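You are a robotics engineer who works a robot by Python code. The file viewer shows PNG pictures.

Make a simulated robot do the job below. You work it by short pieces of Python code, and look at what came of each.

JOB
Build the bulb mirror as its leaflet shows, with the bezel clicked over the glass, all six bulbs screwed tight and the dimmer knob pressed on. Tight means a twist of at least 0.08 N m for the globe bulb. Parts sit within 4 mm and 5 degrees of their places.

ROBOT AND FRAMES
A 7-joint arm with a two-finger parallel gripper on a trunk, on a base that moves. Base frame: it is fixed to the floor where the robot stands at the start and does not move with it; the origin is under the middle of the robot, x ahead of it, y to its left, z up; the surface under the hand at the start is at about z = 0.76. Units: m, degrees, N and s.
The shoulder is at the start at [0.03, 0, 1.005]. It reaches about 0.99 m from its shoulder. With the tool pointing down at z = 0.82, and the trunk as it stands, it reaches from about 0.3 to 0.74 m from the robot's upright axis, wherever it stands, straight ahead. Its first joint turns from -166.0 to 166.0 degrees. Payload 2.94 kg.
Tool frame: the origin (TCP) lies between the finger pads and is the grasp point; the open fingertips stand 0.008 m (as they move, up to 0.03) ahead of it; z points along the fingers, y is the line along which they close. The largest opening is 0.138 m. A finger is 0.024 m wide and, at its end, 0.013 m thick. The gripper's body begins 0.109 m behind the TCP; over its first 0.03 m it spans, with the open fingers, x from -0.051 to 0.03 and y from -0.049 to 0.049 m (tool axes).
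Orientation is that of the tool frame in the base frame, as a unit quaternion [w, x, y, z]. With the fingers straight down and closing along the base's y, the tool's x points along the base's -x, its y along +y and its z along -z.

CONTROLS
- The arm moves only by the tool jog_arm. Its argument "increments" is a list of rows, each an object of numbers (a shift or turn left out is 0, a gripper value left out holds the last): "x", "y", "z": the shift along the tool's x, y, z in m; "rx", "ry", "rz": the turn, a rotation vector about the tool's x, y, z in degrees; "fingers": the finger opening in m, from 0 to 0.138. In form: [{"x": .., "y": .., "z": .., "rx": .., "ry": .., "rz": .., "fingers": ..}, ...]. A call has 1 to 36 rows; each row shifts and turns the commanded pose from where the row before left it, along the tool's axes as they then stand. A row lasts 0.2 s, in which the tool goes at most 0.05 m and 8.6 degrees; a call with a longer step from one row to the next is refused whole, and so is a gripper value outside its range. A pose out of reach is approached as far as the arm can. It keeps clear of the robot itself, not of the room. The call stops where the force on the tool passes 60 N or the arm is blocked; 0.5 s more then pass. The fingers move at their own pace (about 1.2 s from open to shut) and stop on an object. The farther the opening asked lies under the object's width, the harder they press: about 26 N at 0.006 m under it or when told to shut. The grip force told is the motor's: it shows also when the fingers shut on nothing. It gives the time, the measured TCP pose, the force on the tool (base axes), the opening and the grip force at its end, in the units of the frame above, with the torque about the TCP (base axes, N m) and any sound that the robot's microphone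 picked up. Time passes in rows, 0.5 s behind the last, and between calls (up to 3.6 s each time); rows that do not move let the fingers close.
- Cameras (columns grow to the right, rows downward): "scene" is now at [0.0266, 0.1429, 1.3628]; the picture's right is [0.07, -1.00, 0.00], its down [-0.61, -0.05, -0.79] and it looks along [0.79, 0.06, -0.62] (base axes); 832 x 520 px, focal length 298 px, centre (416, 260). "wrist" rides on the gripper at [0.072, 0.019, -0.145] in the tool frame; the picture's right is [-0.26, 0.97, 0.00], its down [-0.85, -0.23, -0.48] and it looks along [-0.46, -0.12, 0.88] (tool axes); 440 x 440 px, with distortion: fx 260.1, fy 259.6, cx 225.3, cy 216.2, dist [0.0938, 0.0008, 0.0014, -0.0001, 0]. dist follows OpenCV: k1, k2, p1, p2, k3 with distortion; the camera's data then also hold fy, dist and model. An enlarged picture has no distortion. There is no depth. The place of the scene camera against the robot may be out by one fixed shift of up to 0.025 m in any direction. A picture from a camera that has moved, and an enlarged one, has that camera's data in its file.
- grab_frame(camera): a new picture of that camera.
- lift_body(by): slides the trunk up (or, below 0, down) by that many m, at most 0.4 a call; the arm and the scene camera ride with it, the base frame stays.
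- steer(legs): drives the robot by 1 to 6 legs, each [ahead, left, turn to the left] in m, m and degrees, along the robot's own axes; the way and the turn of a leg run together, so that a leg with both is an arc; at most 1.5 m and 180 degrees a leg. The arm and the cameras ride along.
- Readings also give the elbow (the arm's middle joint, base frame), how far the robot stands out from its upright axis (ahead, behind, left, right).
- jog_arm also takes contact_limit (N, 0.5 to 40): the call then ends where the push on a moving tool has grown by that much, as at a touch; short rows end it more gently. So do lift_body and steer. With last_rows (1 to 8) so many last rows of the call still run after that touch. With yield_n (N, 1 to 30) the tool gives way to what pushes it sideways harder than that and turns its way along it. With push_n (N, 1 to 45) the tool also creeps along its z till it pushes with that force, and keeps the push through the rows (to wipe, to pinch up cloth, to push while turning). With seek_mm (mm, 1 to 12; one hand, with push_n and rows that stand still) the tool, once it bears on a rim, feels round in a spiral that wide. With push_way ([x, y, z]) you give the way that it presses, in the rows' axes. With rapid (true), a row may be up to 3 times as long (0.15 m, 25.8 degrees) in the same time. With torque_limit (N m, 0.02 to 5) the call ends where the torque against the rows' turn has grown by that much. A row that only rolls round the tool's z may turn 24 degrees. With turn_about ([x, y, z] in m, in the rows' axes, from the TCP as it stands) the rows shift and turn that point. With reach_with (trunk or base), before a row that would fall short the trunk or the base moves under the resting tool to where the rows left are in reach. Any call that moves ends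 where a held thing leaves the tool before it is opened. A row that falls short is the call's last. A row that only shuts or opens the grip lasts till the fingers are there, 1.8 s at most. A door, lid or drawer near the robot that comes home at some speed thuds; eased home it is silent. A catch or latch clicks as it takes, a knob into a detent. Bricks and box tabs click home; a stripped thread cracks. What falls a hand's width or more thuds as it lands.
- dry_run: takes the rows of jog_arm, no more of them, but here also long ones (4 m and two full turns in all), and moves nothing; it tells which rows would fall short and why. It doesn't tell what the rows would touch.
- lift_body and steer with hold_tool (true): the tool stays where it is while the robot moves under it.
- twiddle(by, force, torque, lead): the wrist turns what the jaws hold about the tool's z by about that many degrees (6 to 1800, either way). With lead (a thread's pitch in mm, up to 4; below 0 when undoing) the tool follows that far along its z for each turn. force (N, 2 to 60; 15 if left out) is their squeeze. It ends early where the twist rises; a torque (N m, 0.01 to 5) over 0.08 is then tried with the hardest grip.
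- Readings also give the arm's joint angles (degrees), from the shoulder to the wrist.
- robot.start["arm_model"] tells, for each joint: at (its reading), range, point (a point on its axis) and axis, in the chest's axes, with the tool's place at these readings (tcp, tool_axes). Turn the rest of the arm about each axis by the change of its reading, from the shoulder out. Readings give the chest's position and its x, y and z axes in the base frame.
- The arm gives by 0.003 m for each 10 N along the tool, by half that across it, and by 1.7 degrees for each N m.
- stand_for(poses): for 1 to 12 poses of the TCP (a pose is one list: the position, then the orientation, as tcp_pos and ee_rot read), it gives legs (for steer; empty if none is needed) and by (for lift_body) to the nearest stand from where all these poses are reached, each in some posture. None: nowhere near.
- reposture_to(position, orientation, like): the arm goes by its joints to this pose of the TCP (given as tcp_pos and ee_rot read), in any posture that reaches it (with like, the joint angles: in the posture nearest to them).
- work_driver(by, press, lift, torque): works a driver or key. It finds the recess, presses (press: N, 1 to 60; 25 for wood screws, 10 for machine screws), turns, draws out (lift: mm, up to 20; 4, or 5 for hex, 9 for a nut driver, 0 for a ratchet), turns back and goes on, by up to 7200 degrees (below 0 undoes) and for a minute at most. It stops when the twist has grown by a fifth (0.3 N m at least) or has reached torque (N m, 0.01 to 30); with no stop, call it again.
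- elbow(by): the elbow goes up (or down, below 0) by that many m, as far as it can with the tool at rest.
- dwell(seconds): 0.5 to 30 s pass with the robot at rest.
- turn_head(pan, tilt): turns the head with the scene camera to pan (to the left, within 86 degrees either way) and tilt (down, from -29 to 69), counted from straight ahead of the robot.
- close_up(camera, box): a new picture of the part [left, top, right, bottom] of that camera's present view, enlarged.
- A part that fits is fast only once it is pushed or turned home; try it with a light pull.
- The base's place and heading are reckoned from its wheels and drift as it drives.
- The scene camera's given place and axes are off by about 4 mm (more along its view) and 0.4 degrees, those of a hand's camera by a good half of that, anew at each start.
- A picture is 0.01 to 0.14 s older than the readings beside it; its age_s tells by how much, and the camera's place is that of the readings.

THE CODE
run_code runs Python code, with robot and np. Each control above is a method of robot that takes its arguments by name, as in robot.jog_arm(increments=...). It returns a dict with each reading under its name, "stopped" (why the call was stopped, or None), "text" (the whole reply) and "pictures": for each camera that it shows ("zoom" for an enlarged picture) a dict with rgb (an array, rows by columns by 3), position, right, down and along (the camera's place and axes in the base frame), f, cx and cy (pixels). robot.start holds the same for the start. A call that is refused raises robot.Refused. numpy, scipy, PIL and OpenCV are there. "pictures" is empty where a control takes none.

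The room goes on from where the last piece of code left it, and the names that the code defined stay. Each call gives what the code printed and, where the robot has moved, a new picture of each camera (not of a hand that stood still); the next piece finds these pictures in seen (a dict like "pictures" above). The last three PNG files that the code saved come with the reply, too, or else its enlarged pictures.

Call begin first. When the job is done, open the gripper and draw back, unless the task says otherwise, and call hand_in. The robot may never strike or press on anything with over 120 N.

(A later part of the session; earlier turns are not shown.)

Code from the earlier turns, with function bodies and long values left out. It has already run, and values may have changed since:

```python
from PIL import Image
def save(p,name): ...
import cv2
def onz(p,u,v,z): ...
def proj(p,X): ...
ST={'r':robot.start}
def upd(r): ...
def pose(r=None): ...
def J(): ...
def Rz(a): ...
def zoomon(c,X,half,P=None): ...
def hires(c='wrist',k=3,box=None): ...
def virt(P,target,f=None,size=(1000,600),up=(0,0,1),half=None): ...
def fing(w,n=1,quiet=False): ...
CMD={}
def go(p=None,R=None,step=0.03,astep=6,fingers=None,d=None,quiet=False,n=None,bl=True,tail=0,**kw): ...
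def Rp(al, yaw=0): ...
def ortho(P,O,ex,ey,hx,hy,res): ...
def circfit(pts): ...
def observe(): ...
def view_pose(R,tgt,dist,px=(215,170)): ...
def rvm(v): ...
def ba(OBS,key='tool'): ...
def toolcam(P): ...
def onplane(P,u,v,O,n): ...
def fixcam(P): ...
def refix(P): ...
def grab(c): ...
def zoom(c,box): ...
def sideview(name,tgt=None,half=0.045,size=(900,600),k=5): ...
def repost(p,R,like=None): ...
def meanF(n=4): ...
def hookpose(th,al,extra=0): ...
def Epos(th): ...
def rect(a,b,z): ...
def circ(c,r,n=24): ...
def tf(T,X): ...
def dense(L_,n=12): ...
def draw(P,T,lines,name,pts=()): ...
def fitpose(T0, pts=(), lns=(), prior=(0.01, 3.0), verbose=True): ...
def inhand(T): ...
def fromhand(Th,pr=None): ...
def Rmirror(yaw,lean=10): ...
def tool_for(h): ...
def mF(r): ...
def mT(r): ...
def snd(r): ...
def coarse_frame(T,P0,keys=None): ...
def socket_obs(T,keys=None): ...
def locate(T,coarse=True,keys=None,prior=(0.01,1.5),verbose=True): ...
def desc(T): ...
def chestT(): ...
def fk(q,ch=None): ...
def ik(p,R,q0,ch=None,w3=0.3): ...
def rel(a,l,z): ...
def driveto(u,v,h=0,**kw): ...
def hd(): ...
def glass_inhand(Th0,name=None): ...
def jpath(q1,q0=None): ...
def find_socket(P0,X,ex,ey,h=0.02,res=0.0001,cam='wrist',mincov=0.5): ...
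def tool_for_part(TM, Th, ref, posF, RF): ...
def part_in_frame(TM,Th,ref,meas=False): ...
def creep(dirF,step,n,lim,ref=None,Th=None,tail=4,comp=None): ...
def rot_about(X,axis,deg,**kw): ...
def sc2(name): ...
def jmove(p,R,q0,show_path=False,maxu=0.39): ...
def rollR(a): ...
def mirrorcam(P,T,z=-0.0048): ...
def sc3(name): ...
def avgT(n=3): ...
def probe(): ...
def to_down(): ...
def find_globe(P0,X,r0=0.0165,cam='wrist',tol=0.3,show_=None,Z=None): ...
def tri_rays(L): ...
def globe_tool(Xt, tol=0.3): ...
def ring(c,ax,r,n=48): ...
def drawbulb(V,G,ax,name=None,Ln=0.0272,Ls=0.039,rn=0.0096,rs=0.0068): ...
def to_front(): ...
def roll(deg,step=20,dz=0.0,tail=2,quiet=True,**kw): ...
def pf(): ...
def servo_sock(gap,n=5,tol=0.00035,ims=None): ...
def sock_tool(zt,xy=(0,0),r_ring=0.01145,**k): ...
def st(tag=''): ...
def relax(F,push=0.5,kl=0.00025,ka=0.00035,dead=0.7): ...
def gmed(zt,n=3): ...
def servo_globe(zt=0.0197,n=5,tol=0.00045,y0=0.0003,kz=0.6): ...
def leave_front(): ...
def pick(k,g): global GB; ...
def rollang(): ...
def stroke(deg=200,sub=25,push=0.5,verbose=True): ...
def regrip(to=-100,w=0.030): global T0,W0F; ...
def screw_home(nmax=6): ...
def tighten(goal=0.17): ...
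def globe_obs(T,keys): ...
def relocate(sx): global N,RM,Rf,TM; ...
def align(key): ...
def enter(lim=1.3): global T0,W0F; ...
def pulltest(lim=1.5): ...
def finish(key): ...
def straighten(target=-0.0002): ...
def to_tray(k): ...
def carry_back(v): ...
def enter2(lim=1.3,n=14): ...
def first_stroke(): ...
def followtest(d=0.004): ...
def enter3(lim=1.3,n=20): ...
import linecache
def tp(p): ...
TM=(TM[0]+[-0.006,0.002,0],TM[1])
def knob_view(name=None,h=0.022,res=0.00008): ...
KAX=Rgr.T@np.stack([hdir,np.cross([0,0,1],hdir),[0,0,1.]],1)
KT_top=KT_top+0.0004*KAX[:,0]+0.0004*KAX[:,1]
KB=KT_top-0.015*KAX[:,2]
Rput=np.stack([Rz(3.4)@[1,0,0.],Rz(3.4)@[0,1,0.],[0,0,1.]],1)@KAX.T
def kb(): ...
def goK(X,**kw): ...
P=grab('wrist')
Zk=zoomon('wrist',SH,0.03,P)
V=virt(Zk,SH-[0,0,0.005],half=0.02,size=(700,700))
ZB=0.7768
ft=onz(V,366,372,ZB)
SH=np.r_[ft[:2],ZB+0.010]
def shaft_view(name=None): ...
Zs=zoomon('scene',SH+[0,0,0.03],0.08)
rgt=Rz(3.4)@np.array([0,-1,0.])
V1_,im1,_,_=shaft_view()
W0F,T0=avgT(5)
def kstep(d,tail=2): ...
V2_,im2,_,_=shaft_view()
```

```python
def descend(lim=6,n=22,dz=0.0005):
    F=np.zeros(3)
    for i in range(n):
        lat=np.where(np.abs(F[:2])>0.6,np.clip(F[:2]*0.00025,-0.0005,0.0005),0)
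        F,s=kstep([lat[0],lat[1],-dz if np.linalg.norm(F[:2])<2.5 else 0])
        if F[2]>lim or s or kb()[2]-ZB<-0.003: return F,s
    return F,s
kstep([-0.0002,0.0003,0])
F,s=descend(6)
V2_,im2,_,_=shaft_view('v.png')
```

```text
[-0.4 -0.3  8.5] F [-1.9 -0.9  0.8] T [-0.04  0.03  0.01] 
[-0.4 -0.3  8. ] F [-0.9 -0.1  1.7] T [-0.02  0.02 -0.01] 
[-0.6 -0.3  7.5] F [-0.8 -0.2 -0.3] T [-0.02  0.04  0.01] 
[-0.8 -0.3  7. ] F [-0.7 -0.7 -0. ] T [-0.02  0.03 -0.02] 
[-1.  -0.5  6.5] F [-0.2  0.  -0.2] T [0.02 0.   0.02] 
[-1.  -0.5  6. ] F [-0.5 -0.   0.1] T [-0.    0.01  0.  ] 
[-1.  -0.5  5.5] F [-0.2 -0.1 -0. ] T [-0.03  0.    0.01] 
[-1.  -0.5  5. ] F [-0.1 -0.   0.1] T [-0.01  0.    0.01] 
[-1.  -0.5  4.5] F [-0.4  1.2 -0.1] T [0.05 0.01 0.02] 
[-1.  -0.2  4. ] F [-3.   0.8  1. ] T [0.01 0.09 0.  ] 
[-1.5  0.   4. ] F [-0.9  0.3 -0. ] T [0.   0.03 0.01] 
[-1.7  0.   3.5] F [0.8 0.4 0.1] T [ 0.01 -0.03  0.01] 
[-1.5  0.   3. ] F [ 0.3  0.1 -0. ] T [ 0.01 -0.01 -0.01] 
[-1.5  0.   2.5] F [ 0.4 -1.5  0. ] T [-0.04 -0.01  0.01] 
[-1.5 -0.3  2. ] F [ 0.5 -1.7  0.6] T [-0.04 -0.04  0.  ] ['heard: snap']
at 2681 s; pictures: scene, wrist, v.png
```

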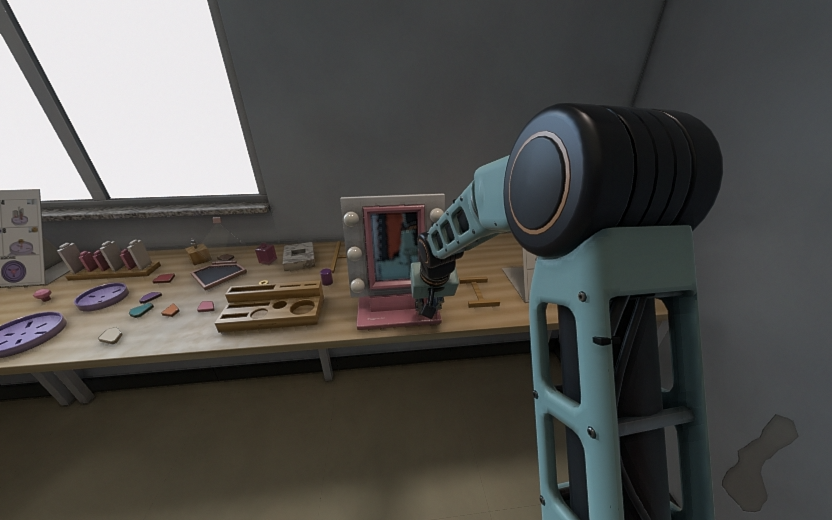

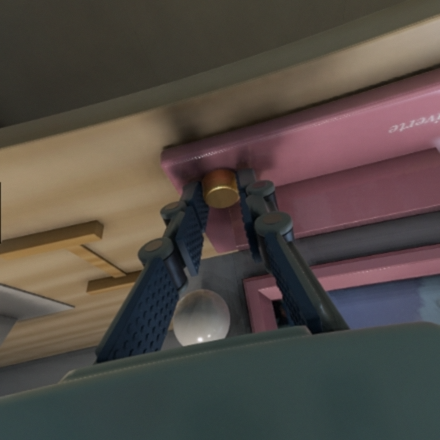

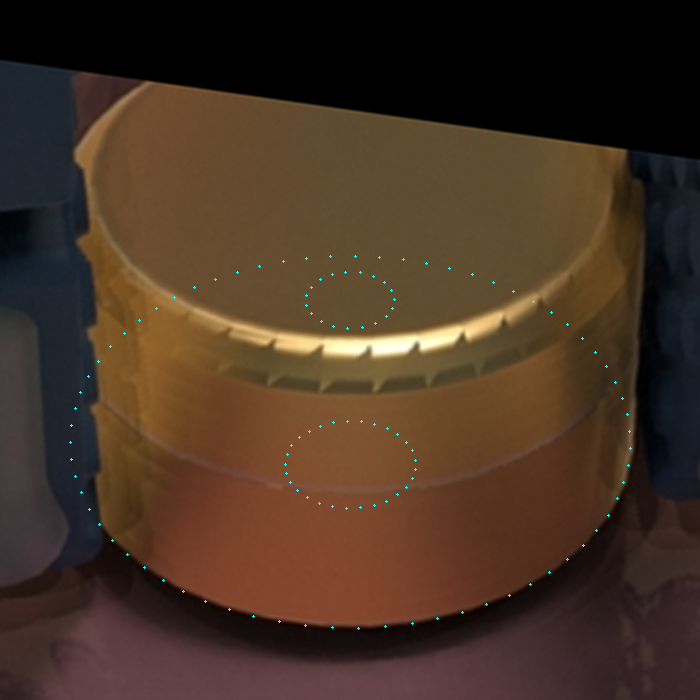

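```python
F,s=descend(5,n=6,dz=0.0004)
print('pull')
for i in range(9):
    lat=np.where(np.abs(F[:2])>0.6,np.clip(F[:2]*0.00025,-0.0005,0.0005),0)
    F,s=kstep([lat[0],lat[1],0.0004])
    if F[2]<-2.0 or s: break
print('settle')
for i in range(5):
    lat=np.where(np.abs(F[:2])>0.6,np.clip(F[:2]*0.00025,-0.0005,0.0005),0)
    F,s=kstep([lat[0],lat[1],-0.0004])
    if F[2]>0.5: break
V2_,im2,_,_=shaft_view('v.png')
```

```text
[-1.5 -0.3  1.6] F [ 0.8 -1.6  0.9] T [-0.03 -0.04 -0.  ] 
[-1.3 -0.7  1.2] F [ 0.9 -0.6  2.6] T [-0.05 -0.01 -0.02] 
[-1.1 -0.7  0.8] F [-1.3 -0.5  2.6] T [-0.01  0.02  0.  ] 
[-1.4 -0.7  0.4] F [ 0.3 -0.7  4.1] T [-0.01 -0.02 -0.  ] 
[-1.4 -0.9 -0. ] F [0.3 1.  4.2] T [ 0.02 -0.   -0.01] 
[-1.4 -0.7 -0.4] F [0.5 0.8 4.1] T [ 0.04 -0.05 -0.01] 
pull
[-1.4 -0.5 -0. ] F [ 0.4 -0.4  4.3] T [-0.01 -0.02 -0.03] 
[-1.4 -0.5  0.4] F [ 0.2 -0.2  4.2] T [-0.02 -0.03 -0.01] 
[-1.4 -0.5  0.8] F [ 0.7 -0.2  2.9] T [-0.   -0.04 -0.01] 
[-1.2 -0.5  1.2] F [ 0.9 -0.4  2.5] T [ 0.01 -0.02 -0.01] 
[-1.  -0.5  1.6] F [ 0.6 -0.2  0.4] T [ 0.02 -0.03  0.  ] 
[-1.  -0.5  2. ] F [-2.6  0.1 -0. ] T [ 0.06  0.05 -0.01] 
[-1.5 -0.5  2.4] F [-0.5  0.  -0.1] T [ 0.04  0.03 -0.03] 
[-1.5 -0.5  2.8] F [-0.6 -0.2 -2.9] T [ 0.04  0.02 -0.04] 
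settle
[-1.6 -0.5  2.4] F [-1.1  0.1 -3.2] T [ 0.06  0.05 -0.  ] 
[-1.9 -0.5  2. ] F [-0.8 -0.3 -3. ] T [ 0.04  0.06 -0.02] 
[-2.1 -0.5  1.6] F [ 2.4 -0.1 -0.3] T [-0.03 -0.02  0.  ] 
[-1.6 -0.5  1.2] F [ 0.2 -0.1  2.6] T [-0.02 -0.   -0.  ]
at 2723 s; pictures: scene, wrist, v.png
```

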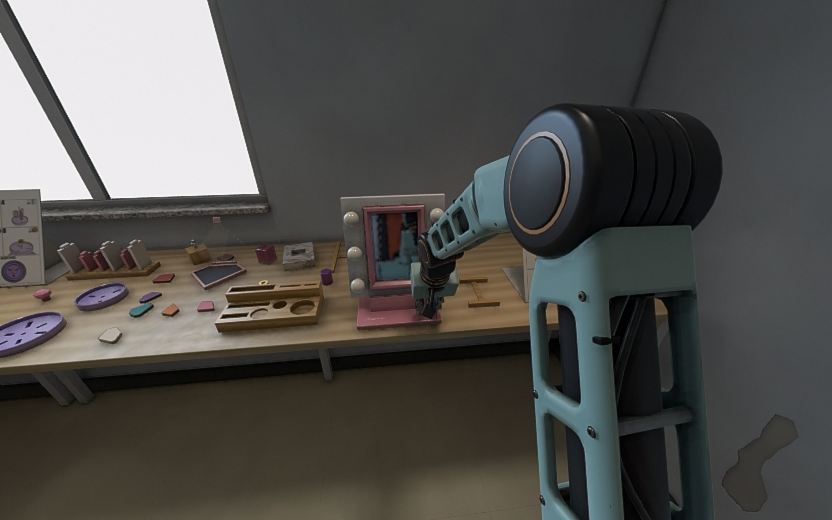

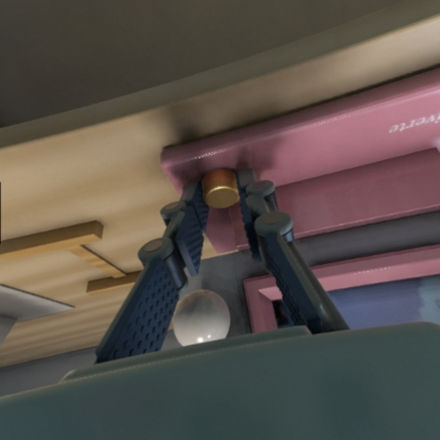

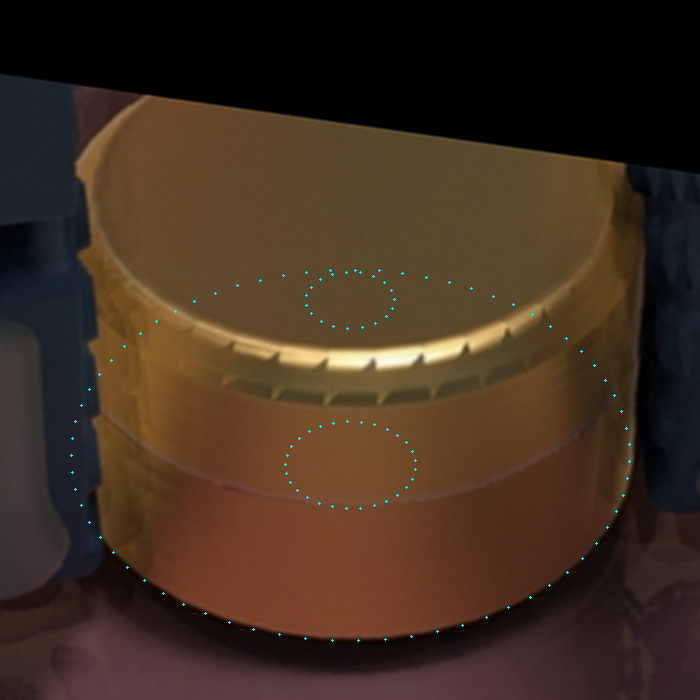

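```python
kstep([0,0,0.0004])
r=fing(0.038,n=3); print(snd(r))
r=go(CMD['p']-CMD['R'][:,2]*0.03,step=0.006,tail=1); print(snd(r))
r=go(CMD['p']+[-0.06,-0.0,0.03],step=0.02,fingers=0.09,tail=3); print(snd(r)); J()
Z=hires('wrist',2); Image.fromarray(Z['rgb']).save('h0.png')
go(CMD['p']+[-0.02,-0.12,0.03],quiet=True); J()
Zs=zoomon('scene',tf(TM,[0,-0.03,0.02]).reshape(3),0.19); save(Zs,'z.png')
Zs=zoomon('scene',SH+[0,0.03,0.02],0.06); save(Zs,'z2.png')
```

```text
[-1.6 -0.5  1.6] F [0.2 0.1 0.3] T [-0.01  0.   -0.01] 
 p [ 0.3718 -0.1443  0.811 ] z [ 0.472  0.023 -0.881] y [-0.057  0.998 -0.004] F [0.8 0.7 0. ] T [0.02 0.02 0.  ] w 0.0378 g 0.0 Fmean [0.08 0.12 0.1 ]
[]
 p [ 0.3568 -0.1458  0.8369] z [ 0.472  0.023 -0.881] y [-0.057  0.998 -0.004] F [-0.2  0.   0. ] T [-0.03 -0.03 -0.02] w 0.0378 g 0.0
[]
 p [ 0.297  -0.144   0.8677] z [ 0.464  0.023 -0.885] y [-0.056  0.998 -0.003] F [-0.3  0.9  0.1] T [ 0.01  0.   -0.03] w 0.0898 g 0.0 Fmean [-0.45  0.13 -0.25]
[]
joints [1.2, 9.2, 11.5, 115.2, -10.3, 28.5, 14.0] robot [-0.0722, -0.323, 37.5] trunk [-0.147, 0.306] elbow [-0.1333 -0.2131  1.2756]
joints [16.7, 3.4, 8.3, 116.4, 9.5, 33.3, -18.9] robot [-0.0722, -0.323, 37.5] trunk [-0.147, 0.306] elbow [-0.1708 -0.2239  1.2838]
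at 2731 s; pictures: scene, wrist, h0.png, z.png, z2.png
```

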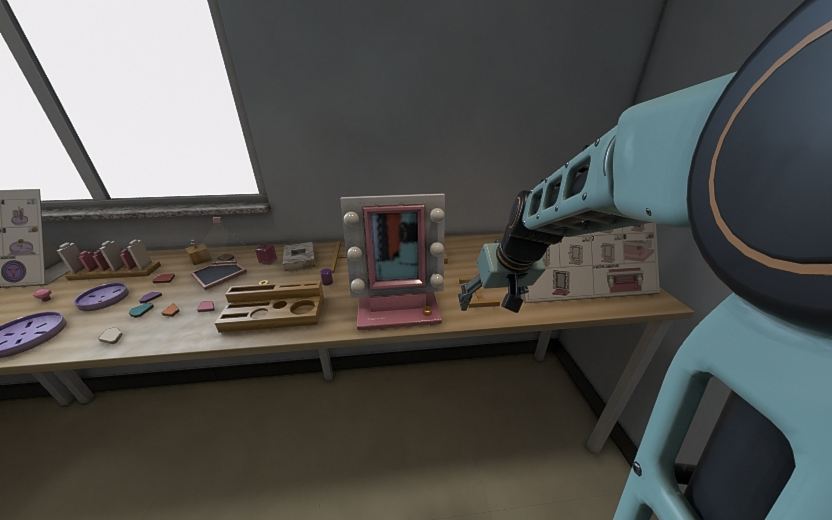

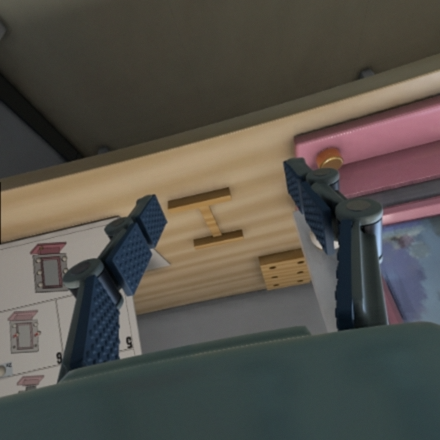

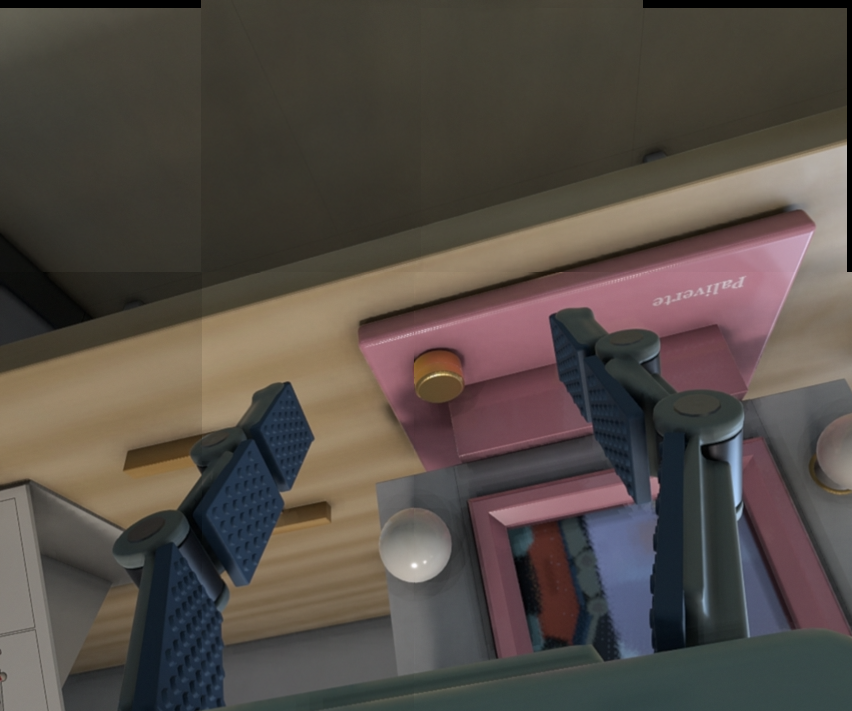

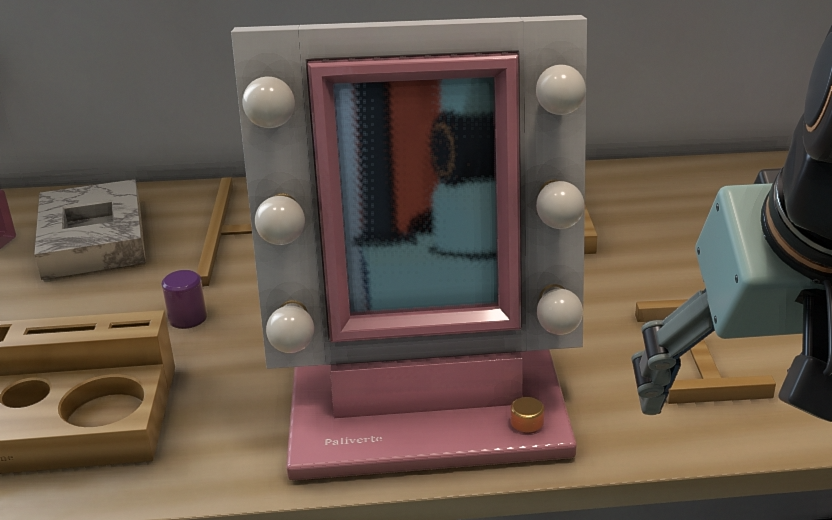

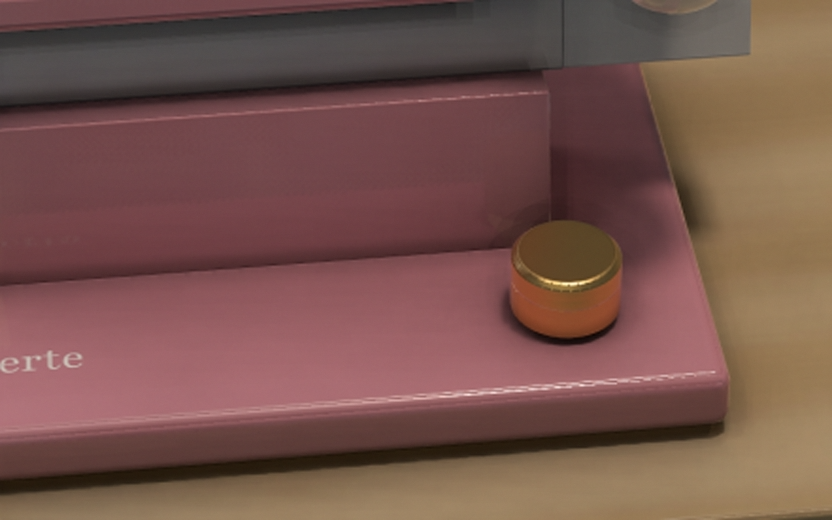

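```python
import re
ks=sorted([k_ for k_ in linecache.cache if re.match(r'code\d+$',k_)],key=lambda s:int(s[4:]))
print(ks[:3],ks[-3:],len(ks))
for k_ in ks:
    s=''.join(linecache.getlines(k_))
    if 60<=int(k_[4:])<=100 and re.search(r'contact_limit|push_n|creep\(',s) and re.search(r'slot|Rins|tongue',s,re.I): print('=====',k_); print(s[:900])
```

```text
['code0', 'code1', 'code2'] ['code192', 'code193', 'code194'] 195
at 2731 s; pictures: none, as the robot has not moved
```

```python
go(CMD['p']+[0,0.0,0.05],fingers=0.12,quiet=True)
driveto(-0.42,-0.20,0); J()
r=upd(robot.dwell(seconds=5)); print(snd(r), pose()[0], r['grip_width'])
P=grab('scene')
Zs=zoomon('scene',tf(TM,[0,-0.03,0.02]).reshape(3),0.19,P); save(Zs,'z.png')
Zs=zoomon('scene',tf(TM,[0,-0.135,0.01]).reshape(3),0.085,P); save(Zs,'z2.png')
save(zoom('scene',[0,150,700,380]),'z3.png')
```

```text
robot at (array([-0.4185, -0.1992]), np.float64(-0.5))
joints [16.6, 0.7, 7.9, 110.9, 8.5, 41.3, -17.3] robot [-0.21, -0.4132, 37.1] trunk [-0.147, 0.306] elbow [-0.3471 -0.2082  1.2903]
[] [ 0.1103 -0.2537  0.9488] 0.1199
at 2738 s; pictures: scene, wrist, z.png, z2.png, z3.png
```

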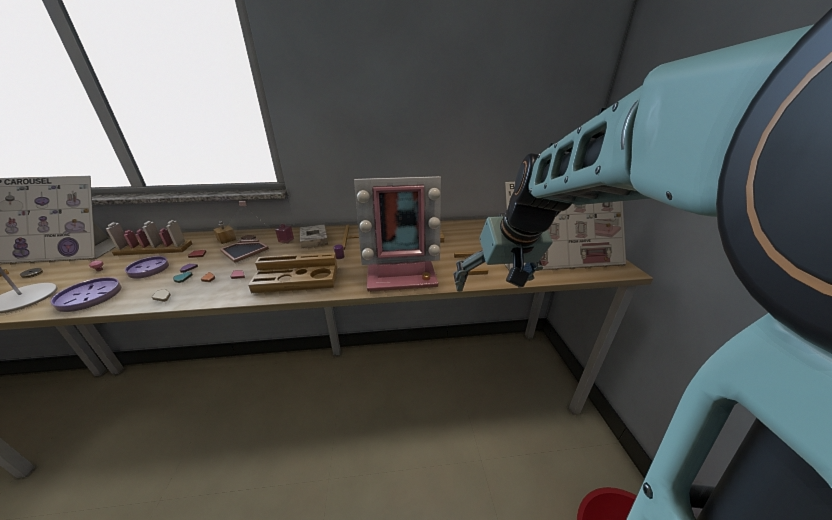

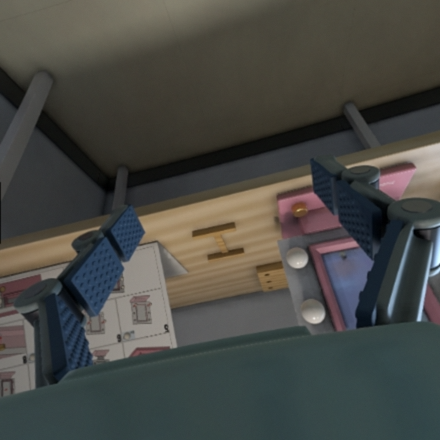

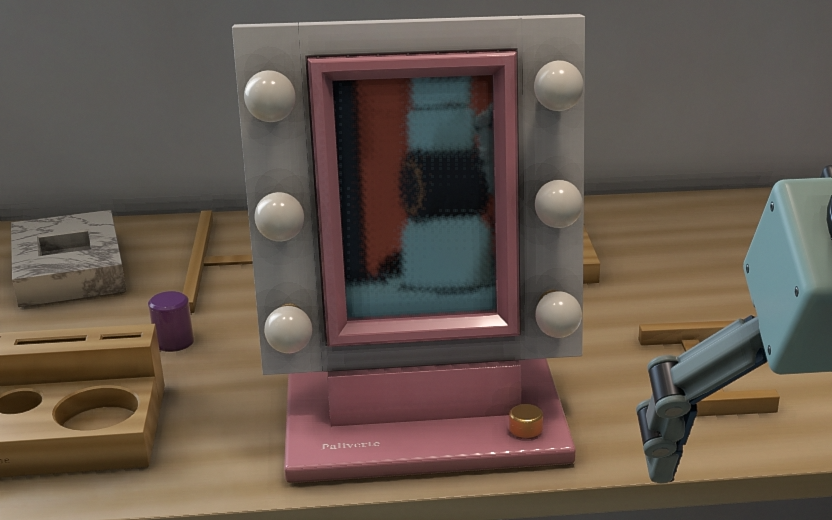

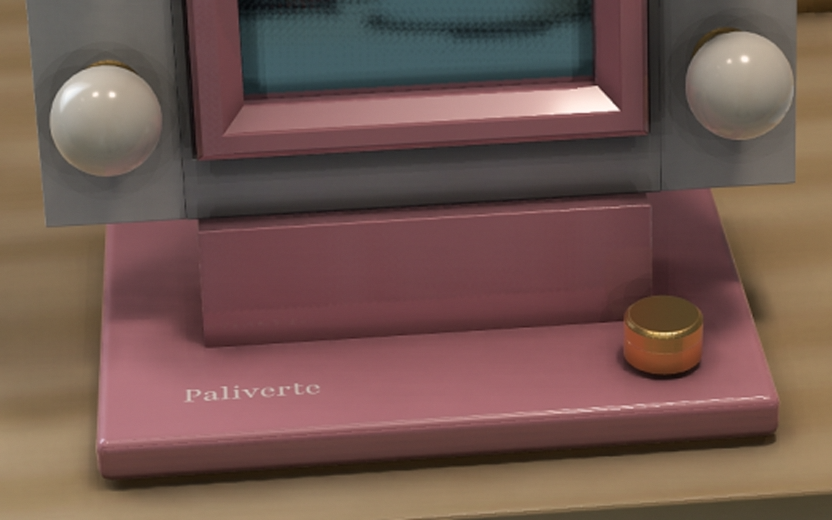

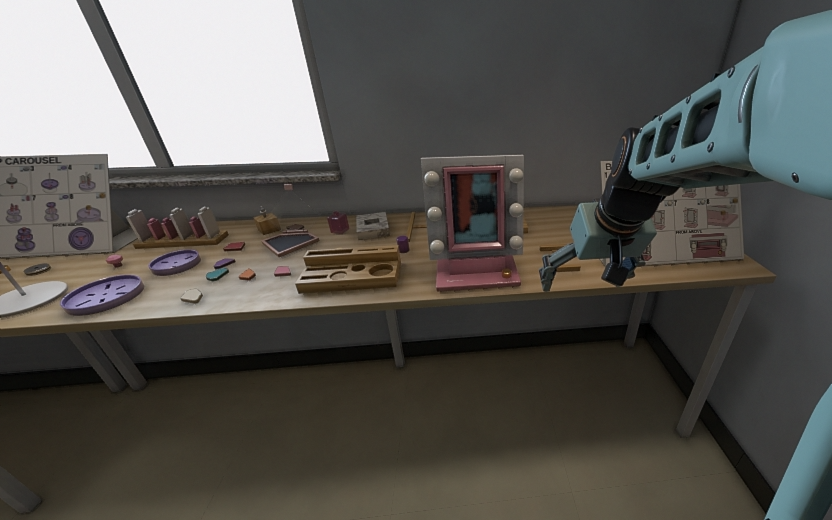

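Request:
hand_in()

```text
Handed in.
```

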